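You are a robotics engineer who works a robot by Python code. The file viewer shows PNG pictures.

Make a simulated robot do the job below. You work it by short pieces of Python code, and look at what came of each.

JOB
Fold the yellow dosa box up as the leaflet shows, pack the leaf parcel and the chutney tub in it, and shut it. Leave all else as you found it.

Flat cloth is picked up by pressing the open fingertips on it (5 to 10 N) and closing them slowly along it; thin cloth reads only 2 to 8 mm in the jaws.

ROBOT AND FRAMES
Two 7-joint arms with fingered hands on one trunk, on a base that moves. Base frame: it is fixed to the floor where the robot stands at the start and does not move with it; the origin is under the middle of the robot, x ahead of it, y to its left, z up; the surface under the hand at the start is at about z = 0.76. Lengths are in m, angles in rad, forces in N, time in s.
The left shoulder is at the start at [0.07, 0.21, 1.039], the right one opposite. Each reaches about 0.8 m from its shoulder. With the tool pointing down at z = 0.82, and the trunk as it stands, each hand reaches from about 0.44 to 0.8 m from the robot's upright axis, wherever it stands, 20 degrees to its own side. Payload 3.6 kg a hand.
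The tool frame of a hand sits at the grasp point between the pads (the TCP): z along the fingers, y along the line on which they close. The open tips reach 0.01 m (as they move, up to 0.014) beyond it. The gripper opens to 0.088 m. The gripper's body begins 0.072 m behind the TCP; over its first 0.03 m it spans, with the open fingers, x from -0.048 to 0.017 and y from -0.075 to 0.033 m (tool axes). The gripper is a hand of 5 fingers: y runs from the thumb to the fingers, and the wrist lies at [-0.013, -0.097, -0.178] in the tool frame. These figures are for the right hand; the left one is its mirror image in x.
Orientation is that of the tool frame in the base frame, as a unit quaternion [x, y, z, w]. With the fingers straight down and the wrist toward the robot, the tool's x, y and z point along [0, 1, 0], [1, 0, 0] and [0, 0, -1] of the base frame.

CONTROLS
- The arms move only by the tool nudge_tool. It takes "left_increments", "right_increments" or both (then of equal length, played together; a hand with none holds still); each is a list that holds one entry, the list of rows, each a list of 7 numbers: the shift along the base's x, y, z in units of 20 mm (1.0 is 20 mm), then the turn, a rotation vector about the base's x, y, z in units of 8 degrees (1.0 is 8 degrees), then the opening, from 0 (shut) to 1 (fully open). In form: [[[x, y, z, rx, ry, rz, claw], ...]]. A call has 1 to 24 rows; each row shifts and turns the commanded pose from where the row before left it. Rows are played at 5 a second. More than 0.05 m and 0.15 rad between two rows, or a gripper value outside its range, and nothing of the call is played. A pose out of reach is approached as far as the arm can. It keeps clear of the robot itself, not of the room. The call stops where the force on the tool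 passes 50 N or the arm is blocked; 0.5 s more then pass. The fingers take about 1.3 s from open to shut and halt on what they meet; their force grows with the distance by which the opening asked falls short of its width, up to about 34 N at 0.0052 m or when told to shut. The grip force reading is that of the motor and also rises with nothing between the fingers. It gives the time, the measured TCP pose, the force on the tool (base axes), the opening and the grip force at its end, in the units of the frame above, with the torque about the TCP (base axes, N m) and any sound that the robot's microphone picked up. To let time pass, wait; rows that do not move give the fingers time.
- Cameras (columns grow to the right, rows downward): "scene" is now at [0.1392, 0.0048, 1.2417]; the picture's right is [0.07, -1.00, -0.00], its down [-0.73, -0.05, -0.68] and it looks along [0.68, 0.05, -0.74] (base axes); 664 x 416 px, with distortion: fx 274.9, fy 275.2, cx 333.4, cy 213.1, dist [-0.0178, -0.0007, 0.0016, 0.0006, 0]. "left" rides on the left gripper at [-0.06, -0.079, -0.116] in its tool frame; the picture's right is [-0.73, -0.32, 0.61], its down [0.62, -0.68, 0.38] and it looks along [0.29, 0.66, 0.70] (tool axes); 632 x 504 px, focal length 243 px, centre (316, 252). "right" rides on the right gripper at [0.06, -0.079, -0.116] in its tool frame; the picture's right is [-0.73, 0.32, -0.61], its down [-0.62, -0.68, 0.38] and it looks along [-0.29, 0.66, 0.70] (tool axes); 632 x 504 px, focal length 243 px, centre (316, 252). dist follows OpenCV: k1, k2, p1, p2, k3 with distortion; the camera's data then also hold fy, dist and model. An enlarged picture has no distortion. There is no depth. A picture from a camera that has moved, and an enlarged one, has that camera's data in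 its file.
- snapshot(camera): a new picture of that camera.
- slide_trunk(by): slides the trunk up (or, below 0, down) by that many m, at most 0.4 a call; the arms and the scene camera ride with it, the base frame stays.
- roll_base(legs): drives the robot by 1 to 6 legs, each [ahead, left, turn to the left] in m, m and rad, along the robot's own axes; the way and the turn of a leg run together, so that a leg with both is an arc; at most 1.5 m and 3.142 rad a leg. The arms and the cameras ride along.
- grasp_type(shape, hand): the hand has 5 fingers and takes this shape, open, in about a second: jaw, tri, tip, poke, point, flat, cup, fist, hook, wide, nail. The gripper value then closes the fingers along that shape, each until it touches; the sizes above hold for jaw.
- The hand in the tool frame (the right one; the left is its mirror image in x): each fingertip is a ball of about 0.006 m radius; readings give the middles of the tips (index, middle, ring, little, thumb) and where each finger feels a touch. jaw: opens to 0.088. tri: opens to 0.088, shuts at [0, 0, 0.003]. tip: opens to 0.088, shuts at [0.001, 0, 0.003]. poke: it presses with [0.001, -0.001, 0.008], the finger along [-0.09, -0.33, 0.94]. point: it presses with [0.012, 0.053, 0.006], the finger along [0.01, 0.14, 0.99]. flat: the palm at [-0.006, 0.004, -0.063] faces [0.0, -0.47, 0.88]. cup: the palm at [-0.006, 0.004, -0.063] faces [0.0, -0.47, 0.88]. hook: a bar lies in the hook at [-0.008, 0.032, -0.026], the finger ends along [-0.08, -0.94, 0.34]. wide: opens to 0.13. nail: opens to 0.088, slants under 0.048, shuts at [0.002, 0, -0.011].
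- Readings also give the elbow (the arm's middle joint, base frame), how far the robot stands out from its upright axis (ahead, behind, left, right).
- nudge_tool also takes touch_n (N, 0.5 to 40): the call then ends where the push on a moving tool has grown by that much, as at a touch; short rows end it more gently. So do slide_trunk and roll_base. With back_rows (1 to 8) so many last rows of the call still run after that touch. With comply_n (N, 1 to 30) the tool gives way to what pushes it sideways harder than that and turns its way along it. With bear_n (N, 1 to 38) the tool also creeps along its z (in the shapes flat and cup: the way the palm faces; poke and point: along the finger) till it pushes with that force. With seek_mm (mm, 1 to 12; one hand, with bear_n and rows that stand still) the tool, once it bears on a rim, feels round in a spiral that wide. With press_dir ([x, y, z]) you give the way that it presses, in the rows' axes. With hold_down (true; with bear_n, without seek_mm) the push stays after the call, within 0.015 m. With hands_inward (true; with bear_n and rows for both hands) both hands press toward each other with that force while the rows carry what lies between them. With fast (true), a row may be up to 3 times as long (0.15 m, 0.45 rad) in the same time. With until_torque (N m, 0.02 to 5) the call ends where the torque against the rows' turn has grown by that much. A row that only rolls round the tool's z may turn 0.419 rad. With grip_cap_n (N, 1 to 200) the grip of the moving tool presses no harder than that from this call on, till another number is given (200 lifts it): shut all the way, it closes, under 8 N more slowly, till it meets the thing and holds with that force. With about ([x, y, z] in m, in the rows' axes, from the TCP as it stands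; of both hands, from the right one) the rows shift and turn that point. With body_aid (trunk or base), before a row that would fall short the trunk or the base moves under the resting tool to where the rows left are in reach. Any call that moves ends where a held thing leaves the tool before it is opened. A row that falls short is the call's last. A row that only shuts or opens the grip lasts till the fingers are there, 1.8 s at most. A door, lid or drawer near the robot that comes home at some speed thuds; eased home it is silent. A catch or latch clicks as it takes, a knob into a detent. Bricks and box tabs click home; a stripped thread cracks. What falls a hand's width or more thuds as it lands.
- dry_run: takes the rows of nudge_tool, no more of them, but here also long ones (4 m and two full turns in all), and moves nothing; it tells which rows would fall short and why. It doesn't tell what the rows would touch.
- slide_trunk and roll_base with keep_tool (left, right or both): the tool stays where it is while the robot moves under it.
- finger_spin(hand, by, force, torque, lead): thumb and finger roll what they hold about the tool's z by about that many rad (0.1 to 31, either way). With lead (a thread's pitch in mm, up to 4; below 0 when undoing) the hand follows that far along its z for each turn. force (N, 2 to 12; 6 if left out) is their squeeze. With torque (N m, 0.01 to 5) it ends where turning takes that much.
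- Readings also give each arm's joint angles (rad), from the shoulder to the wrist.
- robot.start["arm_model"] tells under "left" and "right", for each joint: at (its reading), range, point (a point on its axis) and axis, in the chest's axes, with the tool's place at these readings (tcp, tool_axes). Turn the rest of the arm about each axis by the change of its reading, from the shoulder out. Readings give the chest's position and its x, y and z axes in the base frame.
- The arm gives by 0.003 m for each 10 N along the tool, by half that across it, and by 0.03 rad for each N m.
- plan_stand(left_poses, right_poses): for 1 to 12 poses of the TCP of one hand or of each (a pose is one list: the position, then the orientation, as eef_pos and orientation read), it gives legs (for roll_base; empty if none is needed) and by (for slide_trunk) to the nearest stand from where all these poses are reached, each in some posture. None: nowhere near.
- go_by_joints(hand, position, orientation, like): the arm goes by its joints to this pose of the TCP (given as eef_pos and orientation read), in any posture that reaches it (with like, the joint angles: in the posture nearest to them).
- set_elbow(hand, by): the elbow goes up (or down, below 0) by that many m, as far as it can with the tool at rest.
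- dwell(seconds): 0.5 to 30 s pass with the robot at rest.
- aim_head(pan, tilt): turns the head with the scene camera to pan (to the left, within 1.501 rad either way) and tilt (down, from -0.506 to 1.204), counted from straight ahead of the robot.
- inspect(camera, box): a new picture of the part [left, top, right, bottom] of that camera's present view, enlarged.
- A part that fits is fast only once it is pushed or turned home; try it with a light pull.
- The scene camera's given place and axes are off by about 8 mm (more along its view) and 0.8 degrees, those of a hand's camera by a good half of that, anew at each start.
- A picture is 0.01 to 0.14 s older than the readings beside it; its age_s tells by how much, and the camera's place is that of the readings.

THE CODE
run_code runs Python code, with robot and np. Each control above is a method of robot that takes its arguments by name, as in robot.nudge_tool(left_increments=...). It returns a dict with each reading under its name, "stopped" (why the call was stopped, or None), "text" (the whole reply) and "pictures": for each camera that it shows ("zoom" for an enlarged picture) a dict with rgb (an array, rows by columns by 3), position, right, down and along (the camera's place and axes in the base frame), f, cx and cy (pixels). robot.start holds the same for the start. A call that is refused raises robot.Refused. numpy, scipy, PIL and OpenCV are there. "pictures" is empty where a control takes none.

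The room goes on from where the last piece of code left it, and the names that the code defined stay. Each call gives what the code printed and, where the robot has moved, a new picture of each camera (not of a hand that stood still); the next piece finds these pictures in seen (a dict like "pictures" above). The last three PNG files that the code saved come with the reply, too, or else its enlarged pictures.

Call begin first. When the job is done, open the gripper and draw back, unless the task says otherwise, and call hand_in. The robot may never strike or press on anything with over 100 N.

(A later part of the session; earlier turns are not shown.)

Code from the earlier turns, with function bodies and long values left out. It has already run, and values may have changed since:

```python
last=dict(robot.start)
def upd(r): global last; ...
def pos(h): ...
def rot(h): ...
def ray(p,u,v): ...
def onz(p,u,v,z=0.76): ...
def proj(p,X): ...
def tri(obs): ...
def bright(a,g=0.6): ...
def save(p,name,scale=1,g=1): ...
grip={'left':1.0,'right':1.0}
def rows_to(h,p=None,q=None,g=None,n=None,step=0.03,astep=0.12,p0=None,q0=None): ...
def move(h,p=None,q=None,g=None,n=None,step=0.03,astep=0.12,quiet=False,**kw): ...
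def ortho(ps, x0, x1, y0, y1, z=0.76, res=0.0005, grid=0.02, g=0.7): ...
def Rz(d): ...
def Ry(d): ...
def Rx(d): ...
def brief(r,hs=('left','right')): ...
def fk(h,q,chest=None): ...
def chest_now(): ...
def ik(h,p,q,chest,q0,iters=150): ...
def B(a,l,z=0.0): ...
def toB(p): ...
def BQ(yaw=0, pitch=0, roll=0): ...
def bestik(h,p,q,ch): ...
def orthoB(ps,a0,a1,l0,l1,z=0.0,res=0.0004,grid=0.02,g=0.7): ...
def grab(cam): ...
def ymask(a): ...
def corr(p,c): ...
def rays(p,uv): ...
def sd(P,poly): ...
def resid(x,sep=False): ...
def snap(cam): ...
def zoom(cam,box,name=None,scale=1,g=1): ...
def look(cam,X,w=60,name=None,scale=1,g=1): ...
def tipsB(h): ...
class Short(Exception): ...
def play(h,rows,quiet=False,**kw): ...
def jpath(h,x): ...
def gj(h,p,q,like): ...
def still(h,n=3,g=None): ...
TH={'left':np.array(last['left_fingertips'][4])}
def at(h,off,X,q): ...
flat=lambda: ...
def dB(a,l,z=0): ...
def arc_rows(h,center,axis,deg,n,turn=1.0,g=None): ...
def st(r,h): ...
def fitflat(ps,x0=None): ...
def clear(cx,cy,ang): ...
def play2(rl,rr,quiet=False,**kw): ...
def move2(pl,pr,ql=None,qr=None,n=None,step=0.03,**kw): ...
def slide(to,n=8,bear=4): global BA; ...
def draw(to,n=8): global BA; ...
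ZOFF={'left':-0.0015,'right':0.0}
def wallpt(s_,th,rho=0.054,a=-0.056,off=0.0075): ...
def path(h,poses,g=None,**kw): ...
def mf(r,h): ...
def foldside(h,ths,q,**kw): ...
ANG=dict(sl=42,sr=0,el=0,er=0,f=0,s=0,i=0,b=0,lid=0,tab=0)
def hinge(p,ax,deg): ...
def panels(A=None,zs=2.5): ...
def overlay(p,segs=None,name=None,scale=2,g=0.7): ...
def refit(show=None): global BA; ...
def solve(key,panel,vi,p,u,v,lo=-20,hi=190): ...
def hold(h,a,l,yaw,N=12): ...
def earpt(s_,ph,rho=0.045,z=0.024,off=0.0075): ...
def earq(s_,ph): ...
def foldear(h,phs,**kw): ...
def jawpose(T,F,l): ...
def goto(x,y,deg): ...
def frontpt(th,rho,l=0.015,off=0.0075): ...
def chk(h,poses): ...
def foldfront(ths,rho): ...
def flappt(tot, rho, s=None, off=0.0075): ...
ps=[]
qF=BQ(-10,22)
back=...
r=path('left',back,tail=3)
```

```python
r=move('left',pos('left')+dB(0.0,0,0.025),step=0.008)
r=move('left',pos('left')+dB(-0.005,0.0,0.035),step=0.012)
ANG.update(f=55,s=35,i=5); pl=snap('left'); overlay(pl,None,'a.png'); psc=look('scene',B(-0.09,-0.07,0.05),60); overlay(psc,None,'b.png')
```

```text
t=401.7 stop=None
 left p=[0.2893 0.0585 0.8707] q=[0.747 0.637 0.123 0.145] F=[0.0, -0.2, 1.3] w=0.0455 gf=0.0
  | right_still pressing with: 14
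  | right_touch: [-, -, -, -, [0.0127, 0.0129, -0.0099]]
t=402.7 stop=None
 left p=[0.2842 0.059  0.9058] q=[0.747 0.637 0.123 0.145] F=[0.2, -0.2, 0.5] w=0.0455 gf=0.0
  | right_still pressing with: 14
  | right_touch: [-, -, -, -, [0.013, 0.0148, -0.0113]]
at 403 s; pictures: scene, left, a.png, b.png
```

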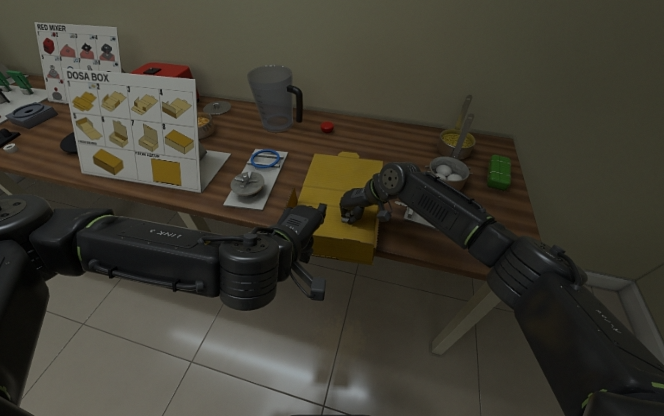

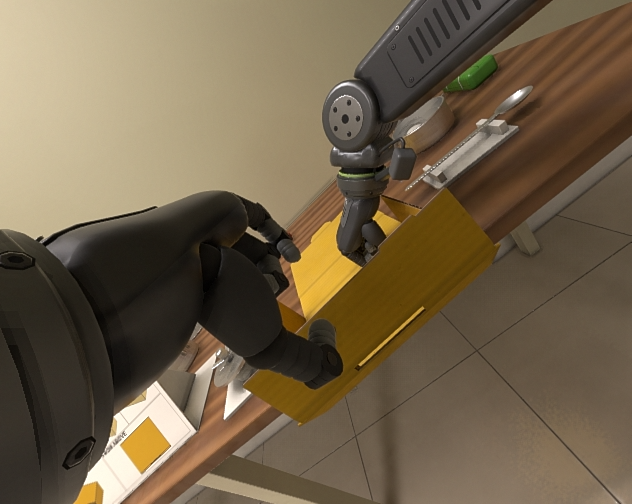

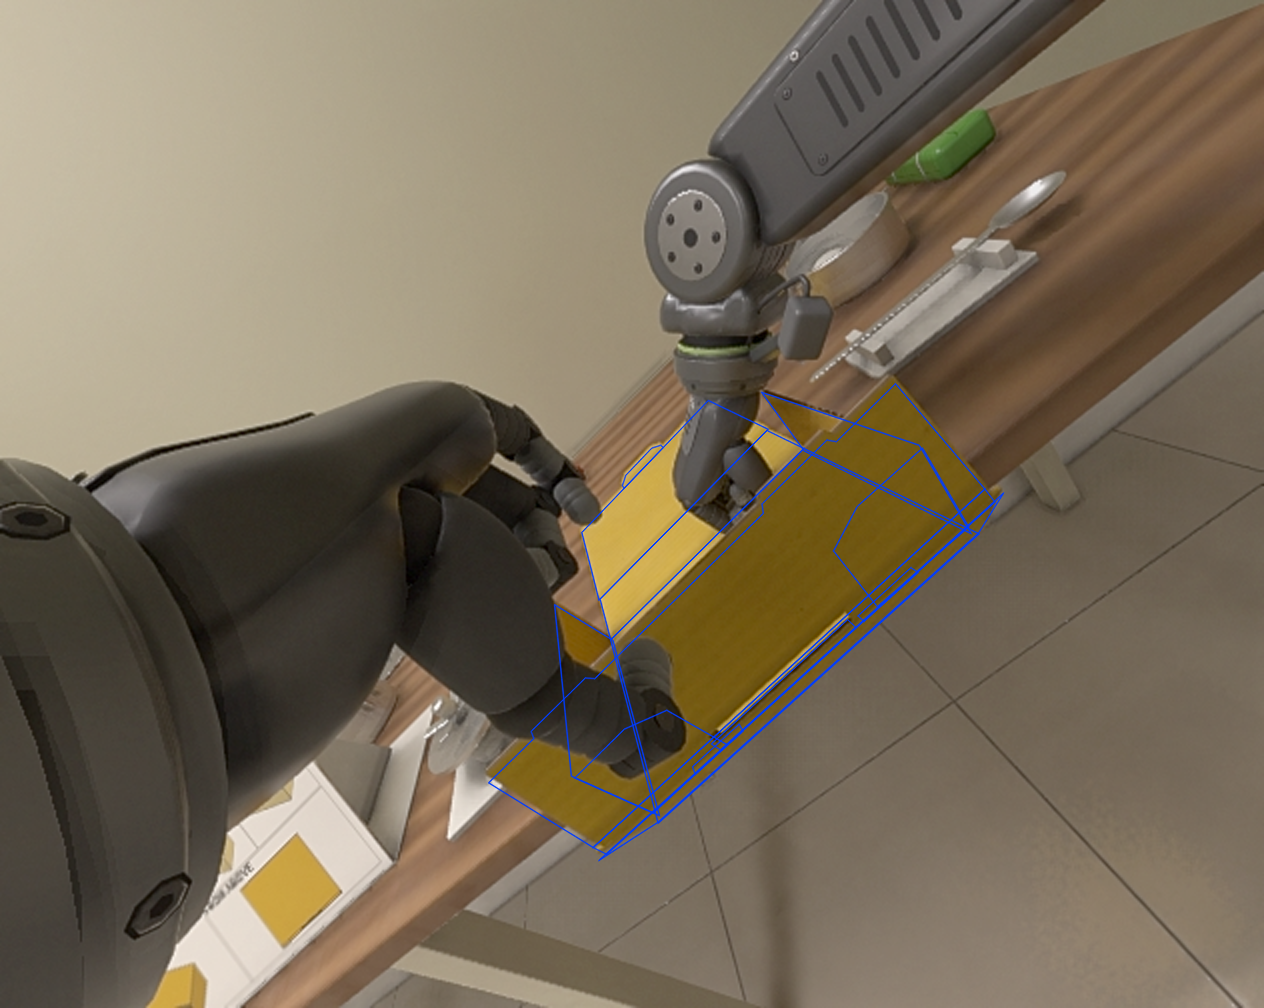

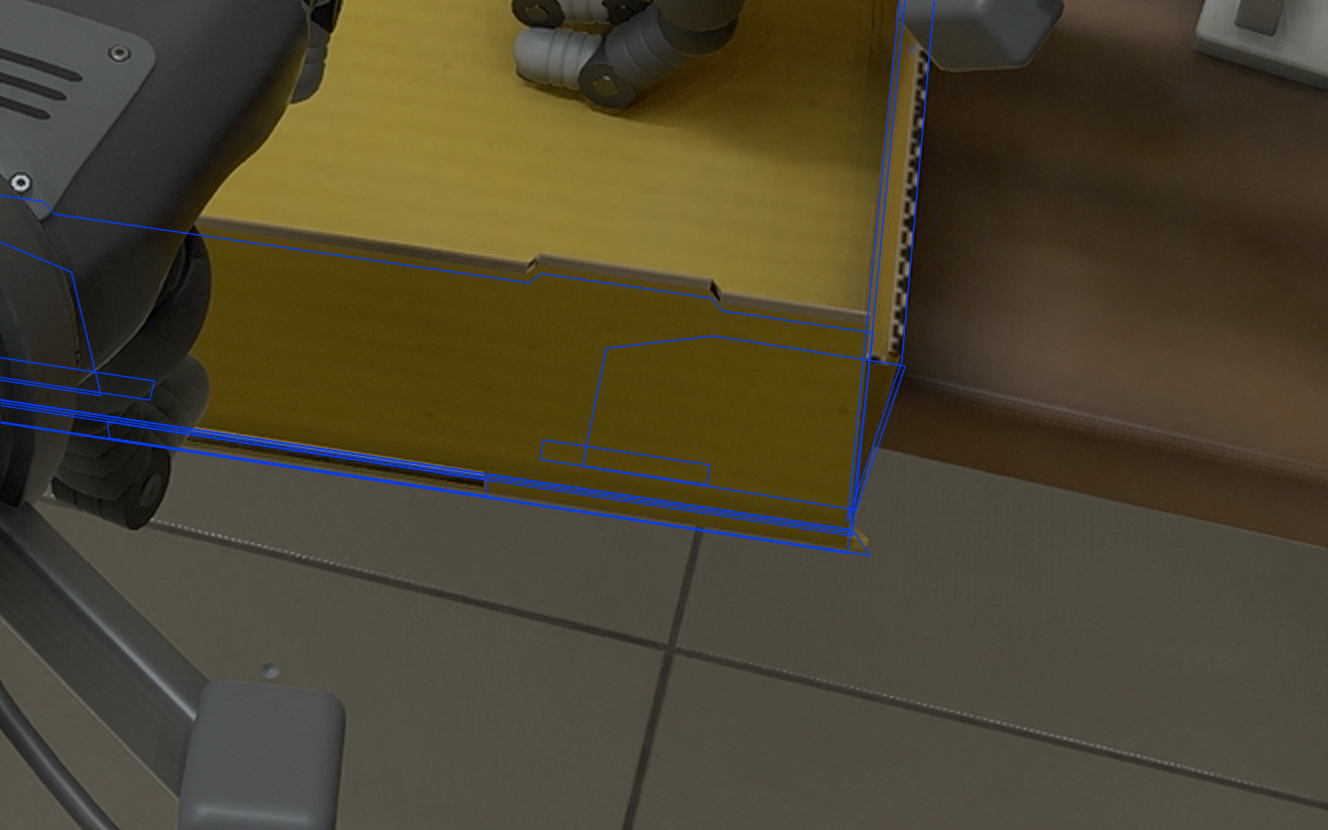

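```python
ANG.update(f=58,s=35,i=3)
r=move('left',B(-0.12,0.0,0.19),BQ(-5,25),step=0.02,quiet=True)
r=upd(robot.grasp_type(shape='jaw',hand='left')); grip['left']=1.0
JT={}
for g in (0.14,0.25,0.4,0.57):
    r=move('left',g=g,n=5,quiet=True); JT[g]=np.array(r['left_fingertips']); print(g,r['left_grip_width'],r['left_fingertips'])
def jawpose(T,F,l=0.0):
    T=np.array(T,float);F=np.array(F,float); d=F-T; pitch=np.degrees(np.arctan2(d[1],d[0])); w=np.linalg.norm(d)-12.4
    q=BQ(0,pitch); mid=(T+F)/2
    return B(mid[0]/1000,l,mid[1]/1000+ZOFF['left'])-q.apply([0,0,0.003]),q,w/88
def free(F,pt,D=62.5): return (np.array(F)-D*np.array([np.cos(np.radians(pt)),np.sin(np.radians(pt))]),F)
seq1=[free((-126,99),35),free((-100,103),35),free((-84,104),34),free((-66,102),33),free((-50,98.7),32),free(flappt(65,0.038,58)*1000,31),free(flappt(78,0.038,70)*1000,30),free(flappt(90,0.038,80)*1000,29)]
seq2=[((-88.3,tz),flappt(t,0.038,s_)*1000) for t,s_,tz in [(110,88,41),(125,90,40),(140,90,38),(152,90,37),(163,90,35),(172,90,34),(180,90,33)]]
for T,F in seq1+seq2: print(np.round(T,1),np.round(F,1),round(jawpose(T,F)[2]*88,1),round(np.degrees(np.arctan2(F[1]-T[1],F[0]-T[0]))))
chk('left',[jawpose(T,F)[:2] for T,F in seq1+seq2])
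```

```text
0.14 0.0116 [[-0.0053, 0.0109, 0.004], [0.0089, 0.0115, 0.0035], [0.0229, 0.0121, -0.0002], [0.0364, 0.0134, -0.0104], [0.0002, -0.013, 0.002]]
0.25 0.0205 [[-0.0047, 0.0158, 0.004], [0.0093, 0.0171, 0.0028], [0.0227, 0.0168, -0.0003], [0.0364, 0.0189, -0.0096], [0.0001, -0.017, 0.0021]]
0.4 0.0341 [[-0.006, 0.0235, 0.0038], [0.0084, 0.0236, 0.0032], [0.0228, 0.0233, 0.0011], [0.0358, 0.026, -0.0102], [0.0007, -0.0247, 0.0017]]
0.57 0.0504 [[-0.0052, 0.0319, 0.0048], [0.0093, 0.0311, 0.0037], [0.0227, 0.0309, 0.0008], [0.0362, 0.0324, -0.01], [-0.0003, -0.0316, 0.0019]]
[-177.2   63.2] [-126   99] 50.1 35
[-151.2   67.2] [-100  103] 50.1 35
[-135.8   69.1] [-84 104] 50.1 34
[-118.4   68. ] [-66 102] 50.1 33
[-103.    65.6] [-50.   98.7] 50.1 32
[-95.6  57.8] [-42.  90.] 50.1 31
[-91.   49.5] [-36.9  80.7] 50.1 30
[-88.8  41.3] [-34.1  71.6] 50.1 29
[-88.3  41. ] [-33.7  56.9] 44.5 16
[-88.3  40. ] [-36.6  46.9] 39.8 8
[-88.3  38. ] [-41.8  38.3] 34.1 0
[-88.3  37. ] [-47.5  32.6] 28.6 -6
[-88.3  35. ] [-53.7  28.5] 22.8 -11
[-88.3  34. ] [-59.3  26. ] 17.7 -15
[-88.3  33. ] [-64.5  24.6] 12.8 -19
   [-0.153 -0.     0.082] [ 0.48  0.58 -1.31  2.35 -0.56 -1.41  1.23] 0.0046 0.00 [-0.02  0.34  0.88]
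   [-0.127 -0.     0.086] [ 0.24  0.43 -0.99  2.29 -0.55 -1.24  0.95] 0.0000 0.17 [-0.06  0.29  0.84]
   [-0.112 -0.     0.088] [ 0.14  0.3  -0.83  2.25 -0.5  -1.16  0.76] 0.0000 0.25 [-0.07  0.25  0.82]
   [-0.094 -0.     0.086] [ 0.11  0.21 -0.74  2.19 -0.46 -1.12  0.65] 0.0000 0.30 [-0.07  0.23  0.82]
   [-0.078  0.     0.083] [ 0.13  0.15 -0.69  2.14 -0.42 -1.1   0.59] 0.0000 0.32 [-0.06  0.21  0.81]
   [-0.07  -0.     0.075] [ 0.13  0.13 -0.67  2.09 -0.41 -1.08  0.57] 0.0000 0.34 [-0.06  0.21  0.81]
   [-0.065  0.     0.066] [ 0.14  0.12 -0.66  2.06 -0.39 -1.07  0.56] 0.0000 0.35 [-0.06  0.2   0.81]
   [-0.063 -0.     0.058] [ 0.14  0.12 -0.66  2.03 -0.39 -1.06  0.57] 0.0000 0.35 [-0.06  0.2   0.82]
   [-0.062  0.     0.05 ] [ 0.24  0.05 -0.61  1.99 -0.22 -1.31  0.45] 0.0000 0.11 [-0.02  0.19  0.82]
   [-0.063  0.     0.045] [ 0.27 -0.04 -0.54  1.93 -0.16 -1.41  0.35] 0.0133 0.00 [-0.01  0.17  0.83]
   [-0.065  0.     0.04 ] [ 0.24 -0.26 -0.36  1.87 -0.26 -1.41  0.1 ] 0.0435 0.00 [-0.    0.11  0.84]
   [-0.068 -0.     0.036] [ 0.24 -0.4  -0.19  1.81 -0.41 -1.41 -0.1 ] 0.0672 0.00 [0.   0.07 0.85]
   [-0.07  -0.     0.033] [ 0.28 -0.4  -0.15  1.77 -0.44 -1.41 -0.14] 0.0992 0.00 [0.01 0.07 0.85]
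   [-0.073 -0.     0.031] [ 0.33 -0.4  -0.1   1.73 -0.49 -1.41 -0.18] 0.1373 0.00 [0.02 0.08 0.86]
   [-0.075 -0.     0.03 ] [ 0.37 -0.4  -0.05  1.71 -0.55 -1.41 -0.23] 0.1750 0.00 [0.03 0.08 0.86]
at 412 s; pictures: scene, left
```

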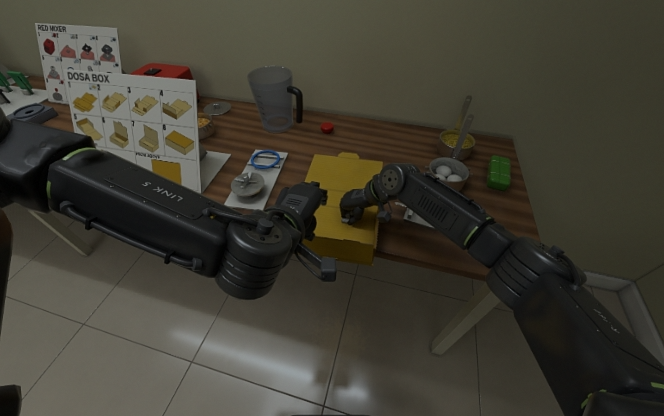

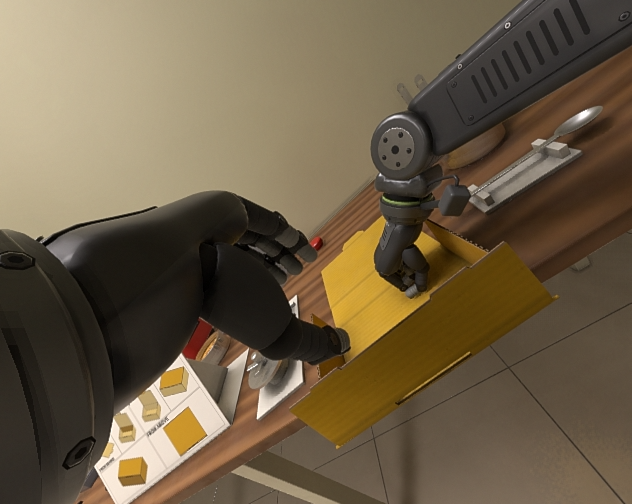

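```python
def jrows(seq,l=0.0,h='left',pre=[]):
    rows=[];pp,qq=pos(h),rot(h)
    for p,q,g in pre+[jawpose(T,F,l) for T,F in seq]:
        rows+=rows_to(h,p,q,g,None,step=0.03,astep=0.14,p0=pp,q0=qq); pp,qq=p,q
    return rows
seq1=[free((-126,101),29),free((-100,104),29),free((-84,104),29),free((-66,102),29),free((-50,98.7),29),free(flappt(65,0.038,58)*1000,29),free(flappt(78,0.038,70)*1000,29),free(flappt(90,0.038,80)*1000,29)]
pre=[jawpose(*free((-128,150),29))]
rows=jrows(seq1+seq2,pre=pre); print(len(rows))
print(last['left_joint angles'])
print(robot.dry_run(left_increments=[rows[:24]])['text'])
```

```text
21
[1.838, 0.536, -1.993, 2.426, 0.403, -1.419, 1.894]
left hand would fall short: row 3, 4, 5 (row 3: joint 3, 4, 6 at its end (1 is at the shoulder); short by 0.01 m and 0.017 rad; another posture of the arm reaches the last pose; with body_aid the robot looks for a place from which the rows are in reach)
left fingertips at the last pose, as now bent (base frame): [[0.364, 0.055, 0.776], [0.364, 0.069, 0.776], [0.364, 0.083, 0.778], [0.37, 0.096, 0.788], [0.305, 0.059, 0.798]]
at 412 s; pictures: scene
```

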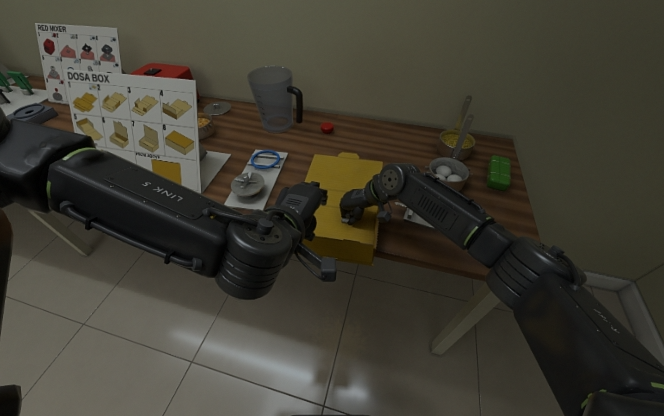

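```python
def jawpose(T,F,l=0.0,yaw=0):
    T=np.array(T,float);F=np.array(F,float); d=F-T; pitch=np.degrees(np.arctan2(d[1],d[0])); w=np.linalg.norm(d)-12.4
    q=BQ(yaw,pitch); mid=(T+F)/2
    return B(mid[0]/1000,l,mid[1]/1000+ZOFF['left'])-q.apply([0,0,0.003]),q,w/88
def prows(poses,h='left'):
    rows=[];pp,qq=pos(h),rot(h)
    for p,q,g in poses:
        rows+=rows_to(h,p,q,g,None,step=0.03,astep=0.14,p0=pp,q0=qq); pp,qq=p,q
    return rows
yaws=[-14,-12,-10,-7,-4,-2,0,0]
seq1[0]=free((-129,102),26); seq1[1]=free((-103,104),27)
P1=[jawpose(T,F,0.0,y) for (T,F),y in zip(seq1,yaws)]; P2=[jawpose(T,F,0.0) for T,F in seq2]
pre=[jawpose(*free((-128,150),22),0.0,-18)]
rows=prows(pre+P1+P2); print(len(rows))
print(robot.dry_run(left_increments=[rows[:24]])['text'])
```

```text
21
every row is in reach
left fingertips at the last pose, as now bent (base frame): [[0.363, 0.055, 0.776], [0.364, 0.069, 0.777], [0.364, 0.083, 0.778], [0.369, 0.096, 0.788], [0.305, 0.059, 0.798]]
at 412 s; pictures: scene
```

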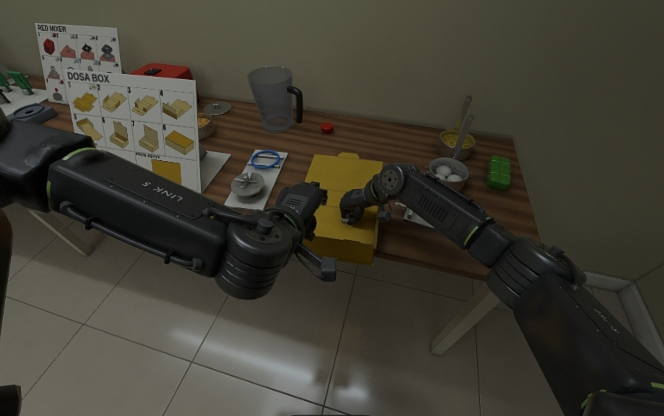

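```python
def jgo(poses,tail=3,**kw):
    rows=prows(poses); grip['left']=rows[-1][6]
    r=play('left',rows+still('left',tail),quiet=True,**kw)
    tp=tipsB('left'); print(r['stopped'],'F',mf(r,'left'),'w',r['left_grip_width'],'gf',r['left_grip_force'],'mid',tp[1].round(1),'thumb',tp[4].round(1),r.get('left_touch'),[l for l in r['text'].split('\n') if 'sound' in l or 'click' in l or 'hear' in l]); return r
r=jgo(pre+P1[:1])
r=jgo(P1[1:5])
ANG.update(f=90,s=48,i=6); overlay(snap('left'),None,'a.png')
```

```text
None F [ 0.49 -0.02 -0.05] w 0.0504 gf 0.1 mid [-129.2    2.2   99. ] thumb [-186.9    6.9   73. ] None []
None F [-1.33 -0.39  0.65] w 0.0493 gf 0.1 mid [-52.9   5.7  95.2] thumb [-107.3   -0.1   66. ] [None, [0.0129, 0.0305, 0.0102], None, None, None] []
at 416 s; pictures: scene, left, a.png
```

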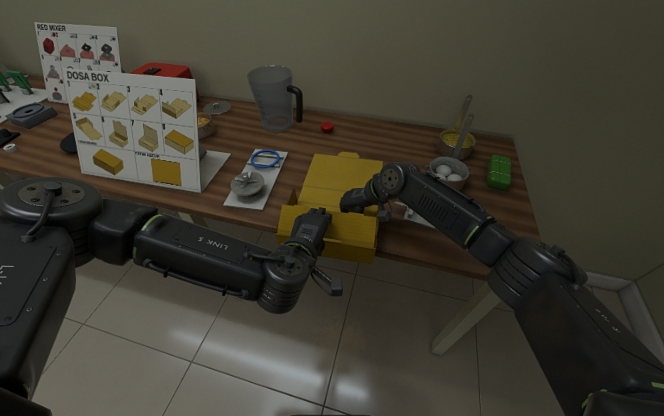

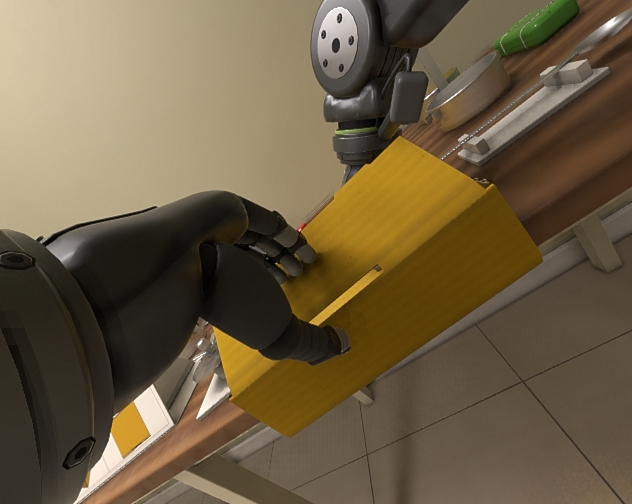

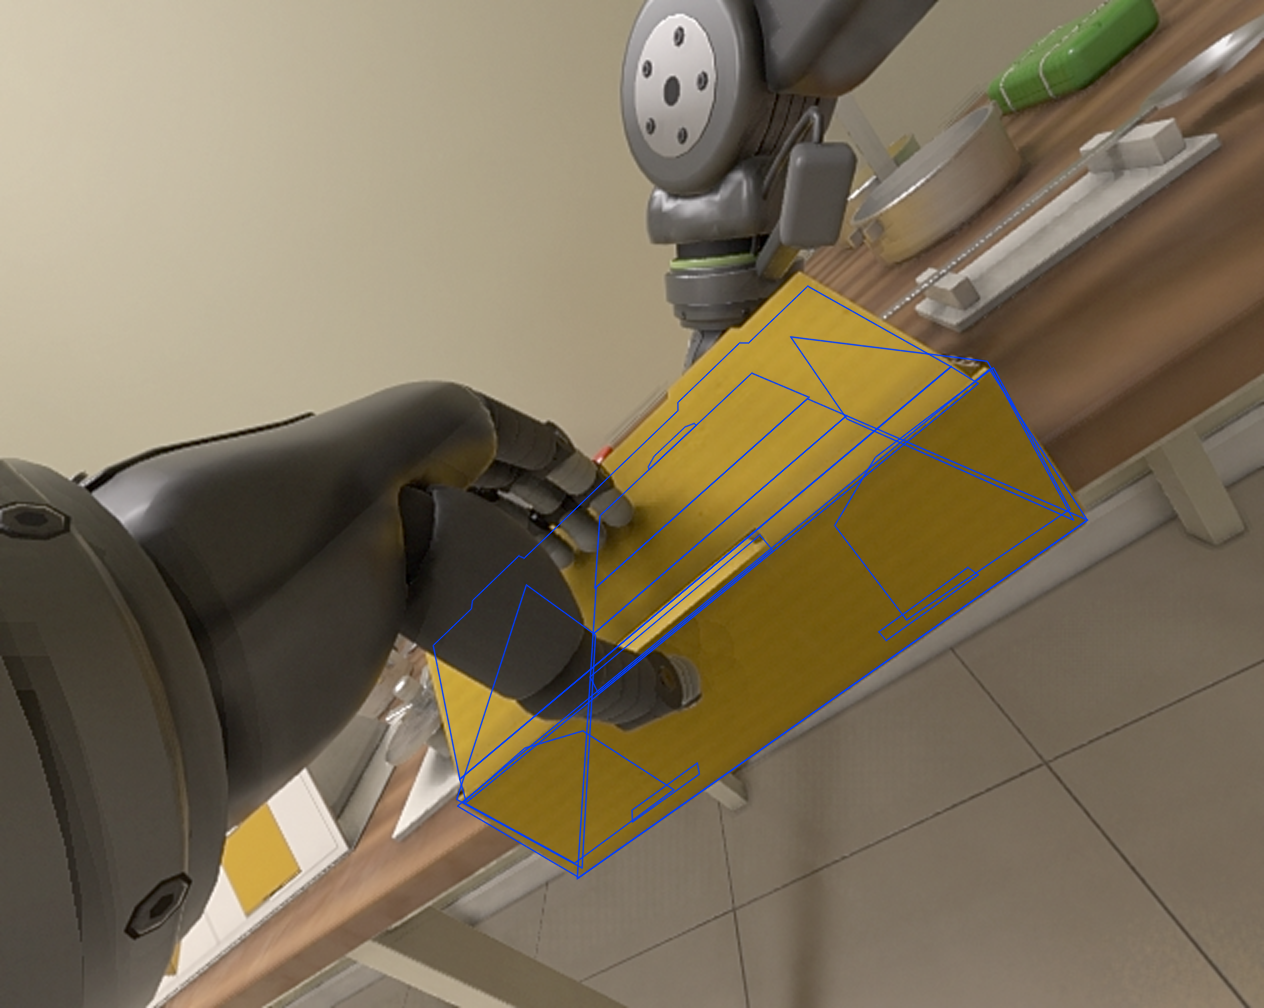

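```python
r=jgo(P1[5:])
r=jgo(P2[:1])
r=jgo(P2[1:2])
ANG.update(f=90,s=88,i=32); overlay(snap('left'),None,'a.png'); overlay(snap('right'),None,'b.png')
```

```text
None F [-1.33 -0.3   3.56] w 0.0509 gf 0.0 mid [-31.   10.5  72. ] thumb [-88.1   1.4  41.5] [[-0.0048, 0.0285, 0.0077], [0.0098, 0.0329, 0.0097], None, None, None] []
None F [-4.01  1.05  3.49] w 0.0378 gf 1.6 mid [-34.9   9.6  55.1] thumb [-84.8   0.9  42.7] [[-0.0051, 0.022, 0.0076], None, [0.0264, 0.0209, 0.0073], None, [-0.0002, -0.0188, 0.0036]] []
None F [1.37 0.97 3.97] w 0.0396 gf 0.0 mid [-33.1   7.2  44.8] thumb [-86.2  -1.6  39.7] [[-0.0057, 0.0228, 0.0095], [0.0089, 0.0258, 0.0108], None, None, None] []
at 420 s; pictures: scene, left, a.png, b.png
```

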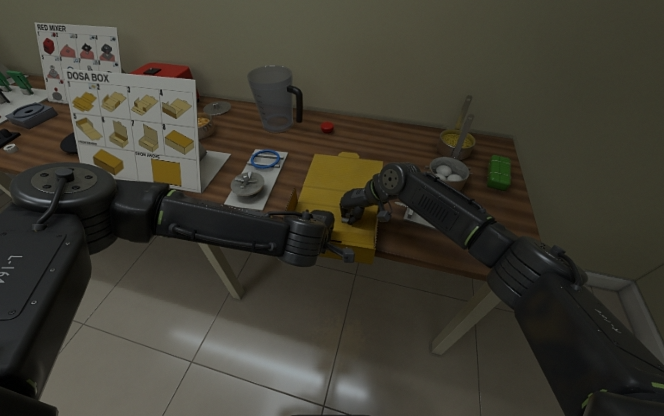

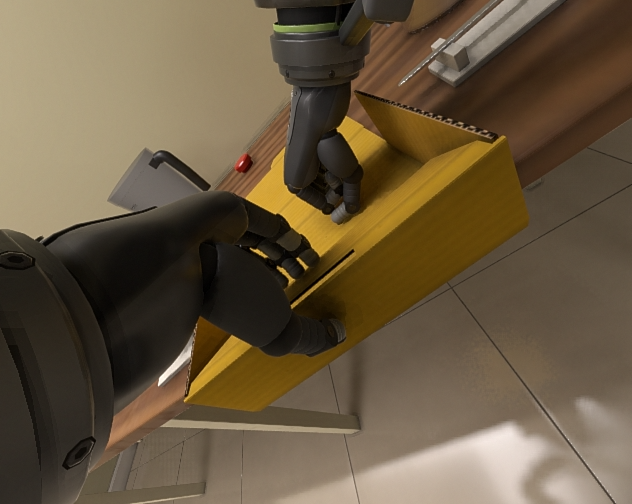

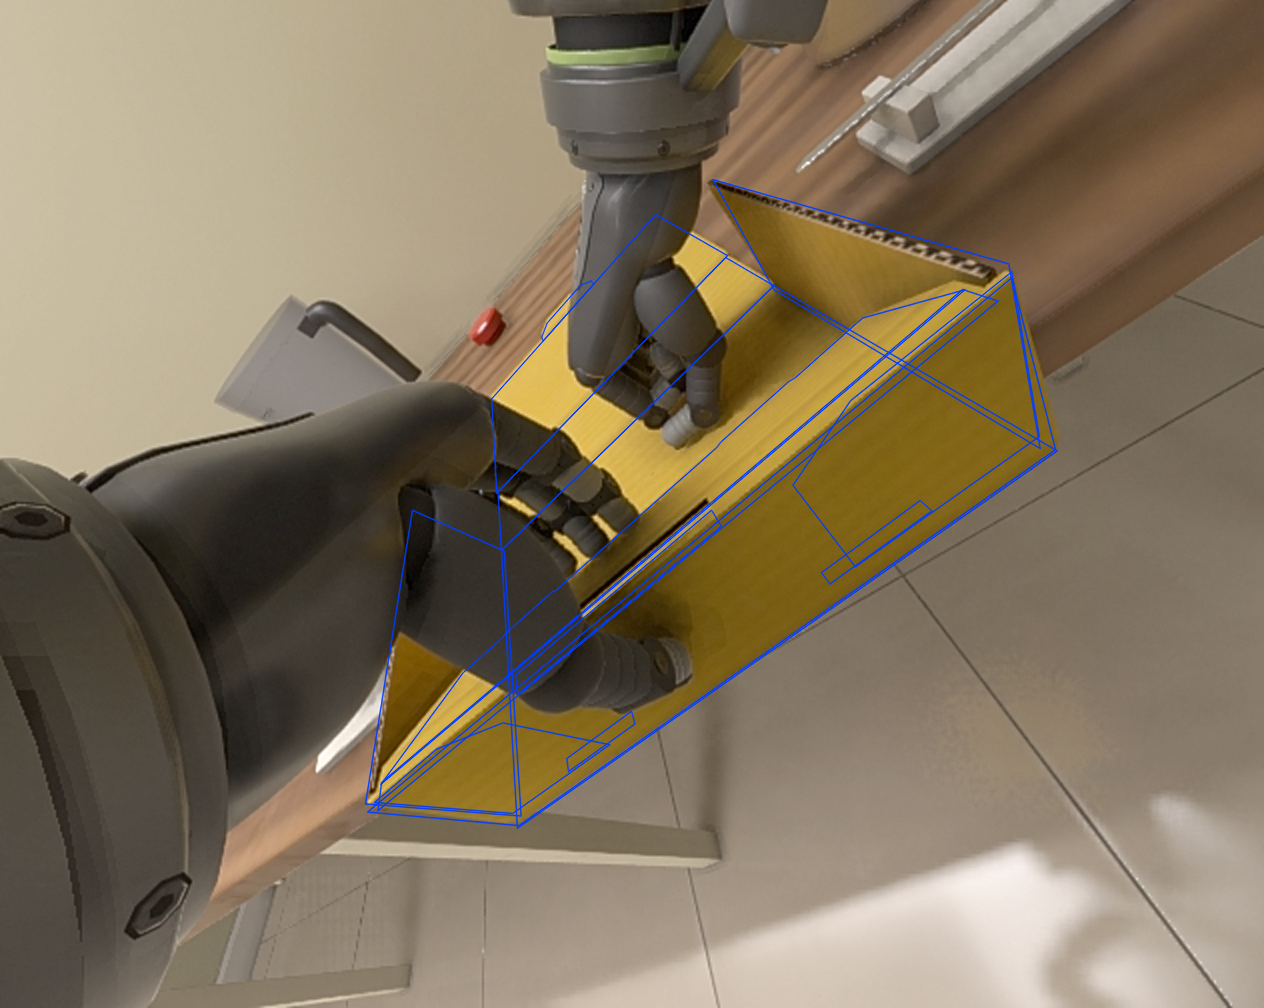

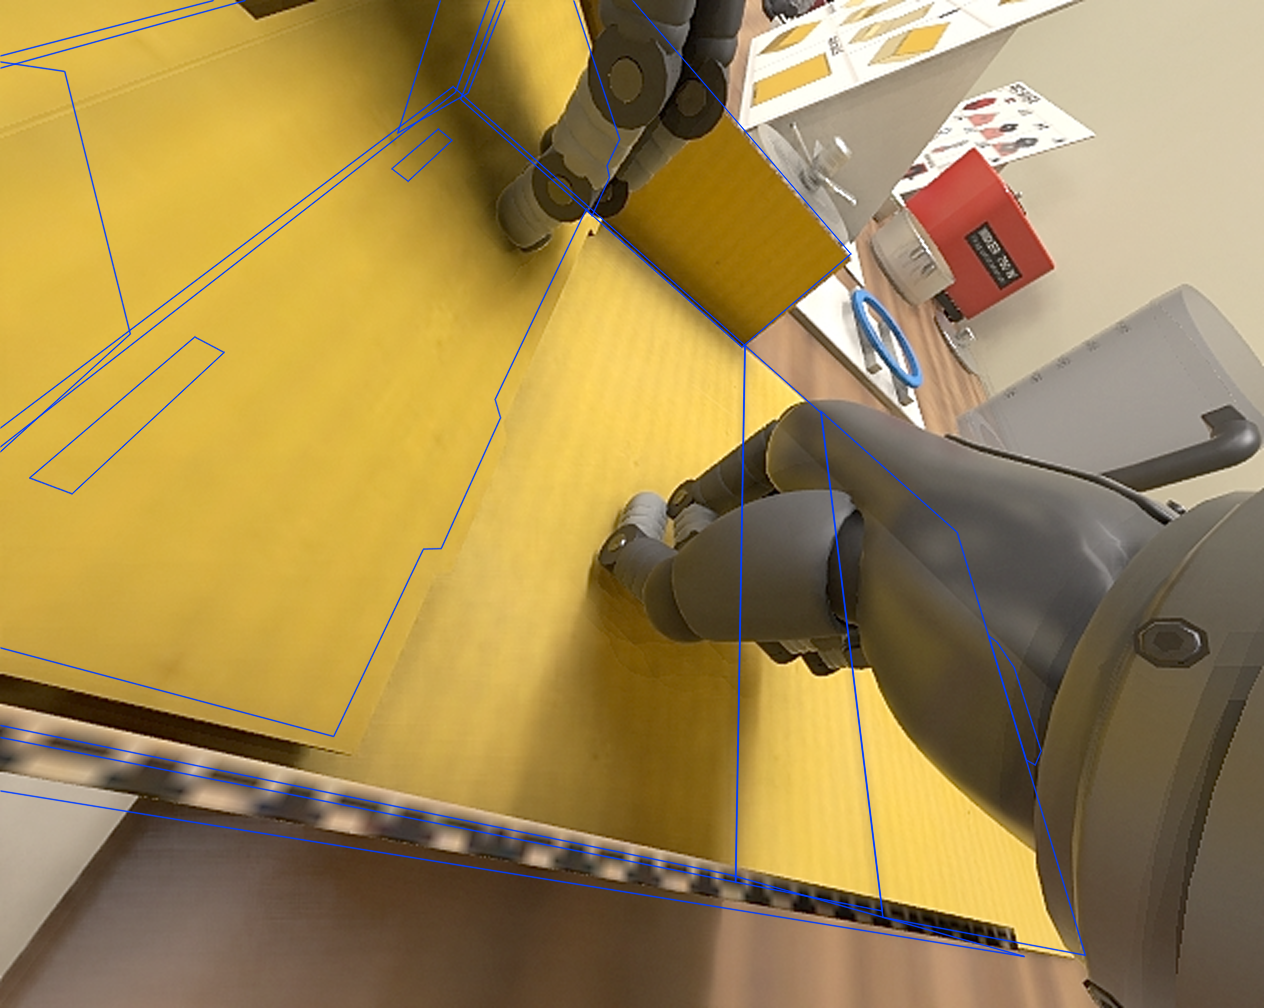

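```python
P2=[jawpose(np.array(T)+[2.5,0],F+[2.0,0],0.0) for T,F in seq2]
r=jgo(P2[2:3])
r=jgo(P2[3:4])
r=jgo(P2[4:5])
ANG.update(f=90,s=90,i=70,sl=90,sr=90); overlay(snap('left'),None,'a.png'); overlay(snap('right'),None,'b.png')
```

```text
None F [ 1.65 -1.53  3.15] w 0.0344 gf 5.0 mid [-39.9   8.   37.8] thumb [-85.9  -1.2  38. ] [[-0.0047, 0.0202, 0.0059], [0.0108, 0.0238, 0.0088], [0.0237, 0.0175, 0.0043], None, [0.0004, -0.0169, 0.0018]] []
None F [ 1.74 -2.36  4.25] w 0.0321 gf 4.6 mid [-42.9   9.4  30.9] thumb [-85.9  -0.2  37.1] [[-0.0062, 0.0184, 0.0047], [0.0102, 0.0206, 0.0088], [0.0231, 0.0153, 0.0032], None, [-0.0006, -0.014, 0.0015]] []
None F [ 2.14 -1.79  4.16] w 0.0307 gf 4.9 mid [-46.7  10.2  25.7] thumb [-86.8   2.   33.6] [[-0.0056, 0.0174, 0.0054], [0.0095, 0.0176, 0.0065], [0.023, 0.0144, 0.0025], None, [0.0007, -0.0134, 0.0007]] []
at 424 s; pictures: scene, left, a.png, b.png
```

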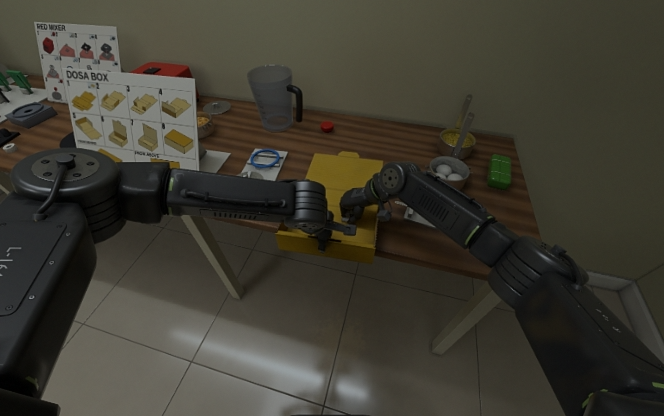

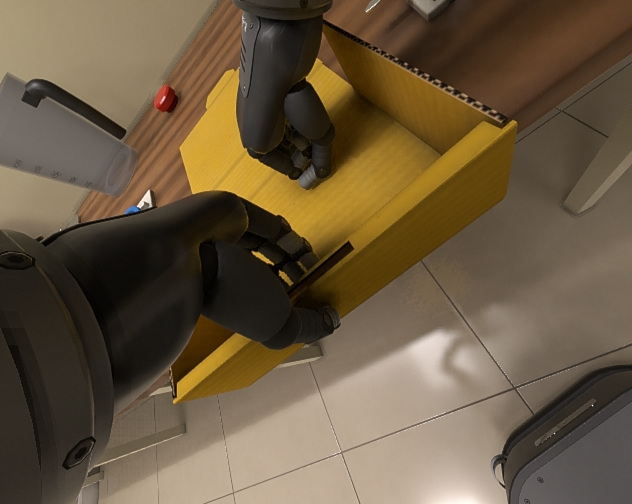

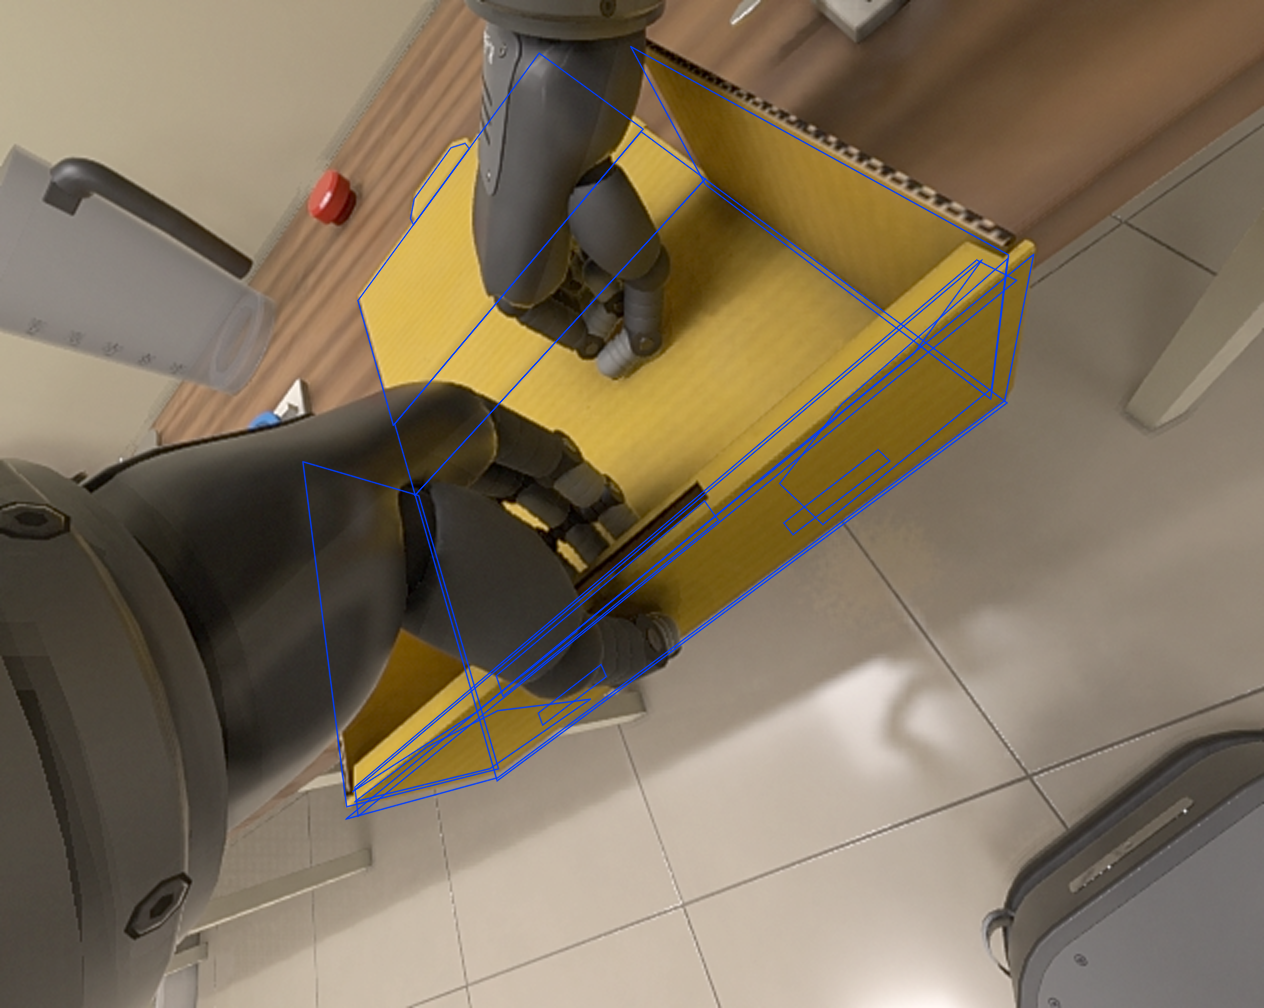

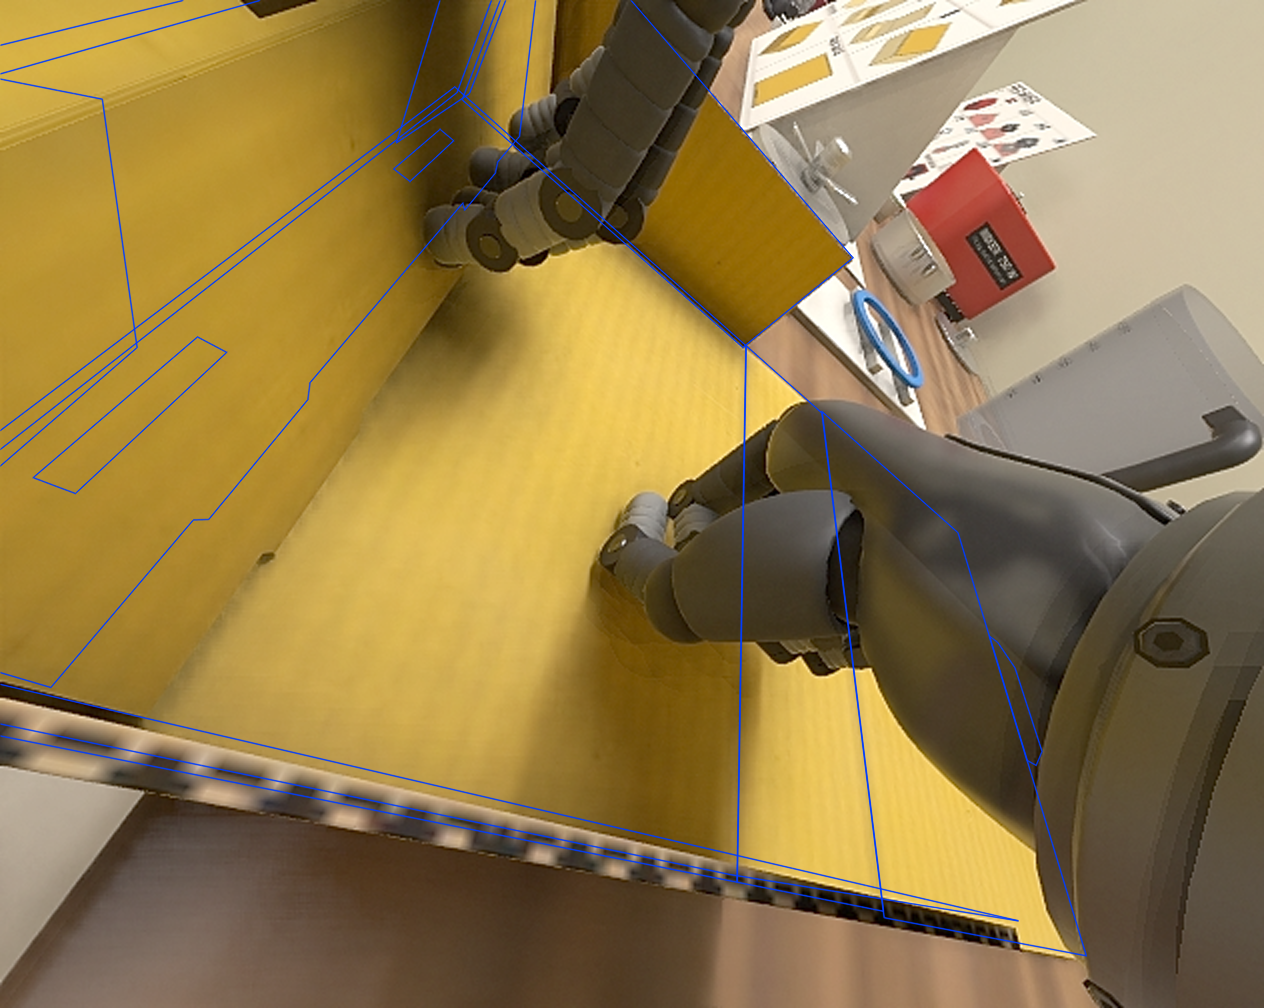

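```python
r=play('left',still('left',5,g=0.10),grip_cap_n=18); print(tipsB('left'))
```

```text
t=425.2 stop=None
 left p=[0.344  0.0626 0.7938] q=[ 0.696  0.712 -0.071 -0.064] F=[1.2, -2.0, 4.0] w=0.0244 gf=13.3
  | left_mean force: [1.94, -1.44, 3.41]
  | left_touch: [[-0.0046, 0.0148, 0.0047], [0.0118, 0.0166, 0.0081], [0.023, 0.013, 0.0023], -, [0.0011, -0.0121, 0.0009]]
  | right_mean force: [0.75, 1.67, 13.85]
  | right_still pressing with: 14
  | right_touch: [-, -, -, -, [0.013, 0.014, -0.0115]]
[[-50.9906  -2.8086  25.4304]
 [-50.105   10.8973  25.8602]
 [-50.4894  24.7184  28.674 ]
 [-52.4311  38.3954  39.2262]
 [-83.8008   1.2732  33.2778]]
at 425 s; pictures: scene, left
```

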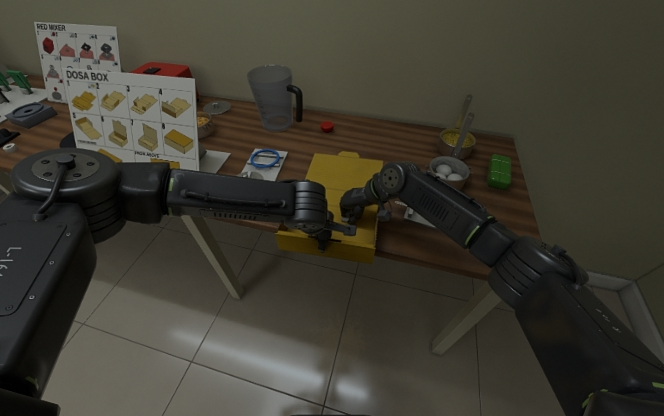

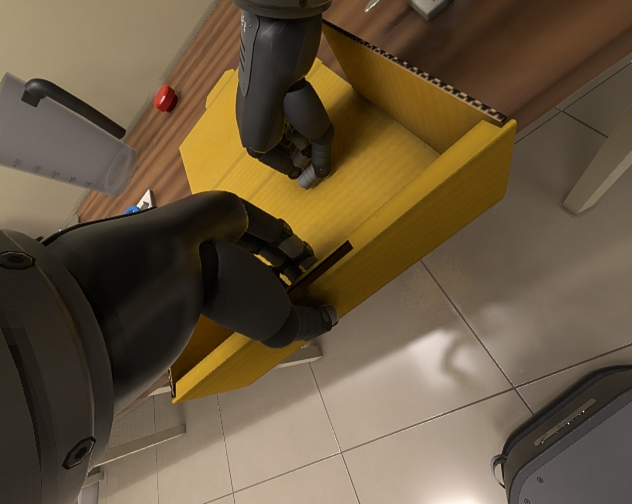

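```python
p5=jawpose((-84.5,33.5),(-55,25.5)); p6=jawpose((-85,33),(-61.5,25))
r=jgo([(p5[0],p5[1],0.0)],tail=5,grip_cap_n=25); print(r['text'][-300:])
pr=snap('right'); save(pr,'b.png',2)
```

```text
None F [1.01 2.76 5.77] w 0.0207 gf 25.2 mid [-48.5   8.9  24.9] thumb [-82.8   0.5  34.3] [[-0.006, 0.0154, 0.0068], [0.01, 0.0171, 0.0088], [0.0246, 0.0145, 0.0037], None, [0.0008, -0.0133, 0.0003]] []
1.222]
trunk travel left (down, up): [-0.649, 0.291]
robot x, y, heading: [-0.14, -0.0492, 0.205]
stands out: [0.658, 0.267, 0.358, 0.378]
chest position: [-0.1401, -0.0495, 1.1115]
chest axes: [[0.9791, 0.2034, -0.0012], [-0.2034, 0.9791, -0.0005], [0.0011, 0.0007, 1.0]]
head pan, tilt: [0.0, 0.85]
at 427 s; pictures: scene, left, b.png
```

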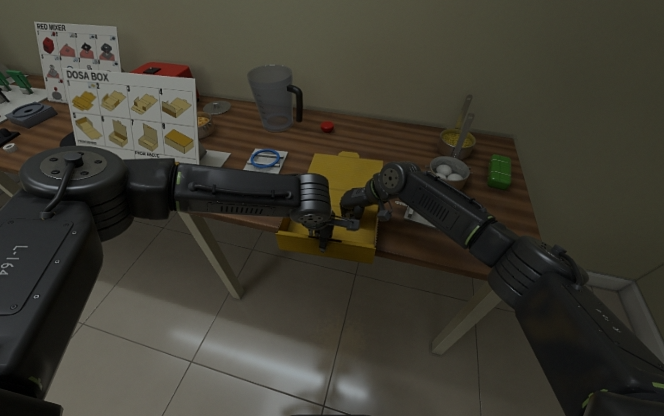

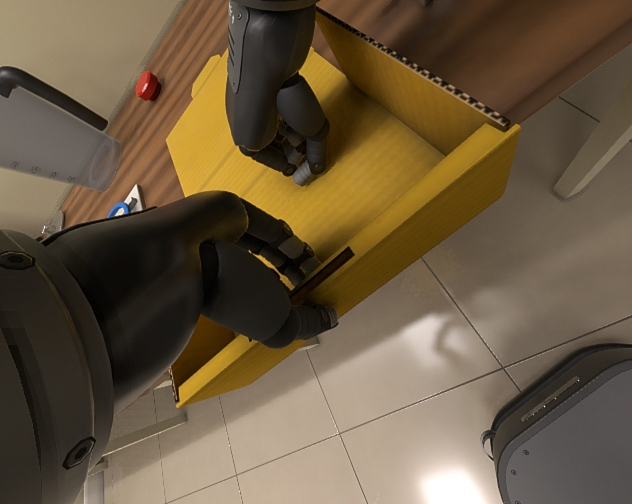

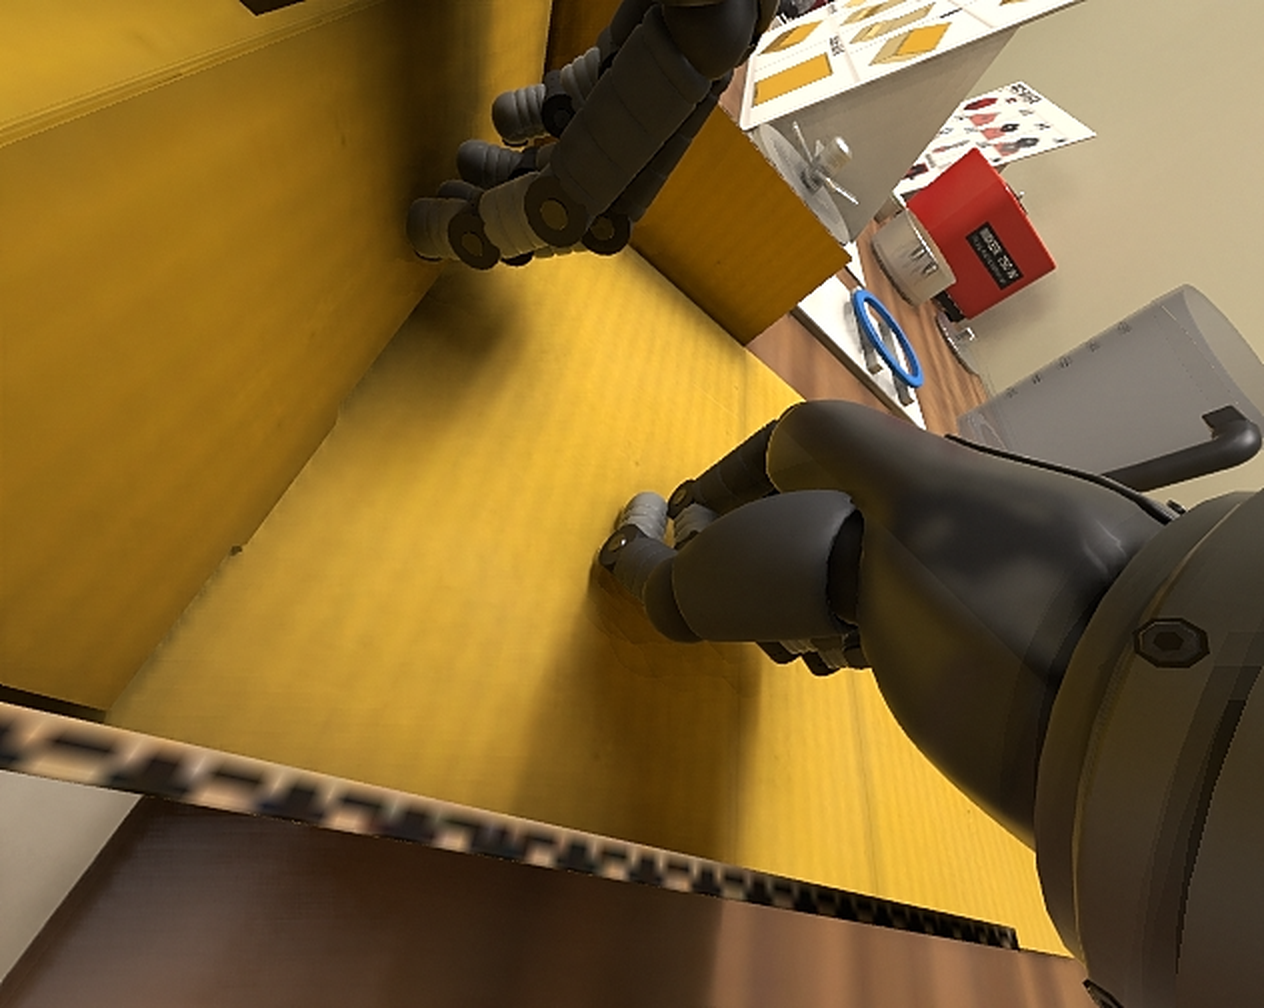

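```python
pz=zoom('right',[0,180,240,370]); 
ANG.update(f=91,s=105,i=52)
overlay(pz,list(panels(zs=0).values())+[panels()['slotr']],'a.png')
pl=zoom('left',[400,80,560,208]); overlay(pl,list(panels(zs=0).values()),'b.png')
```

```text
at 427 s; pictures: a.png, b.png
```

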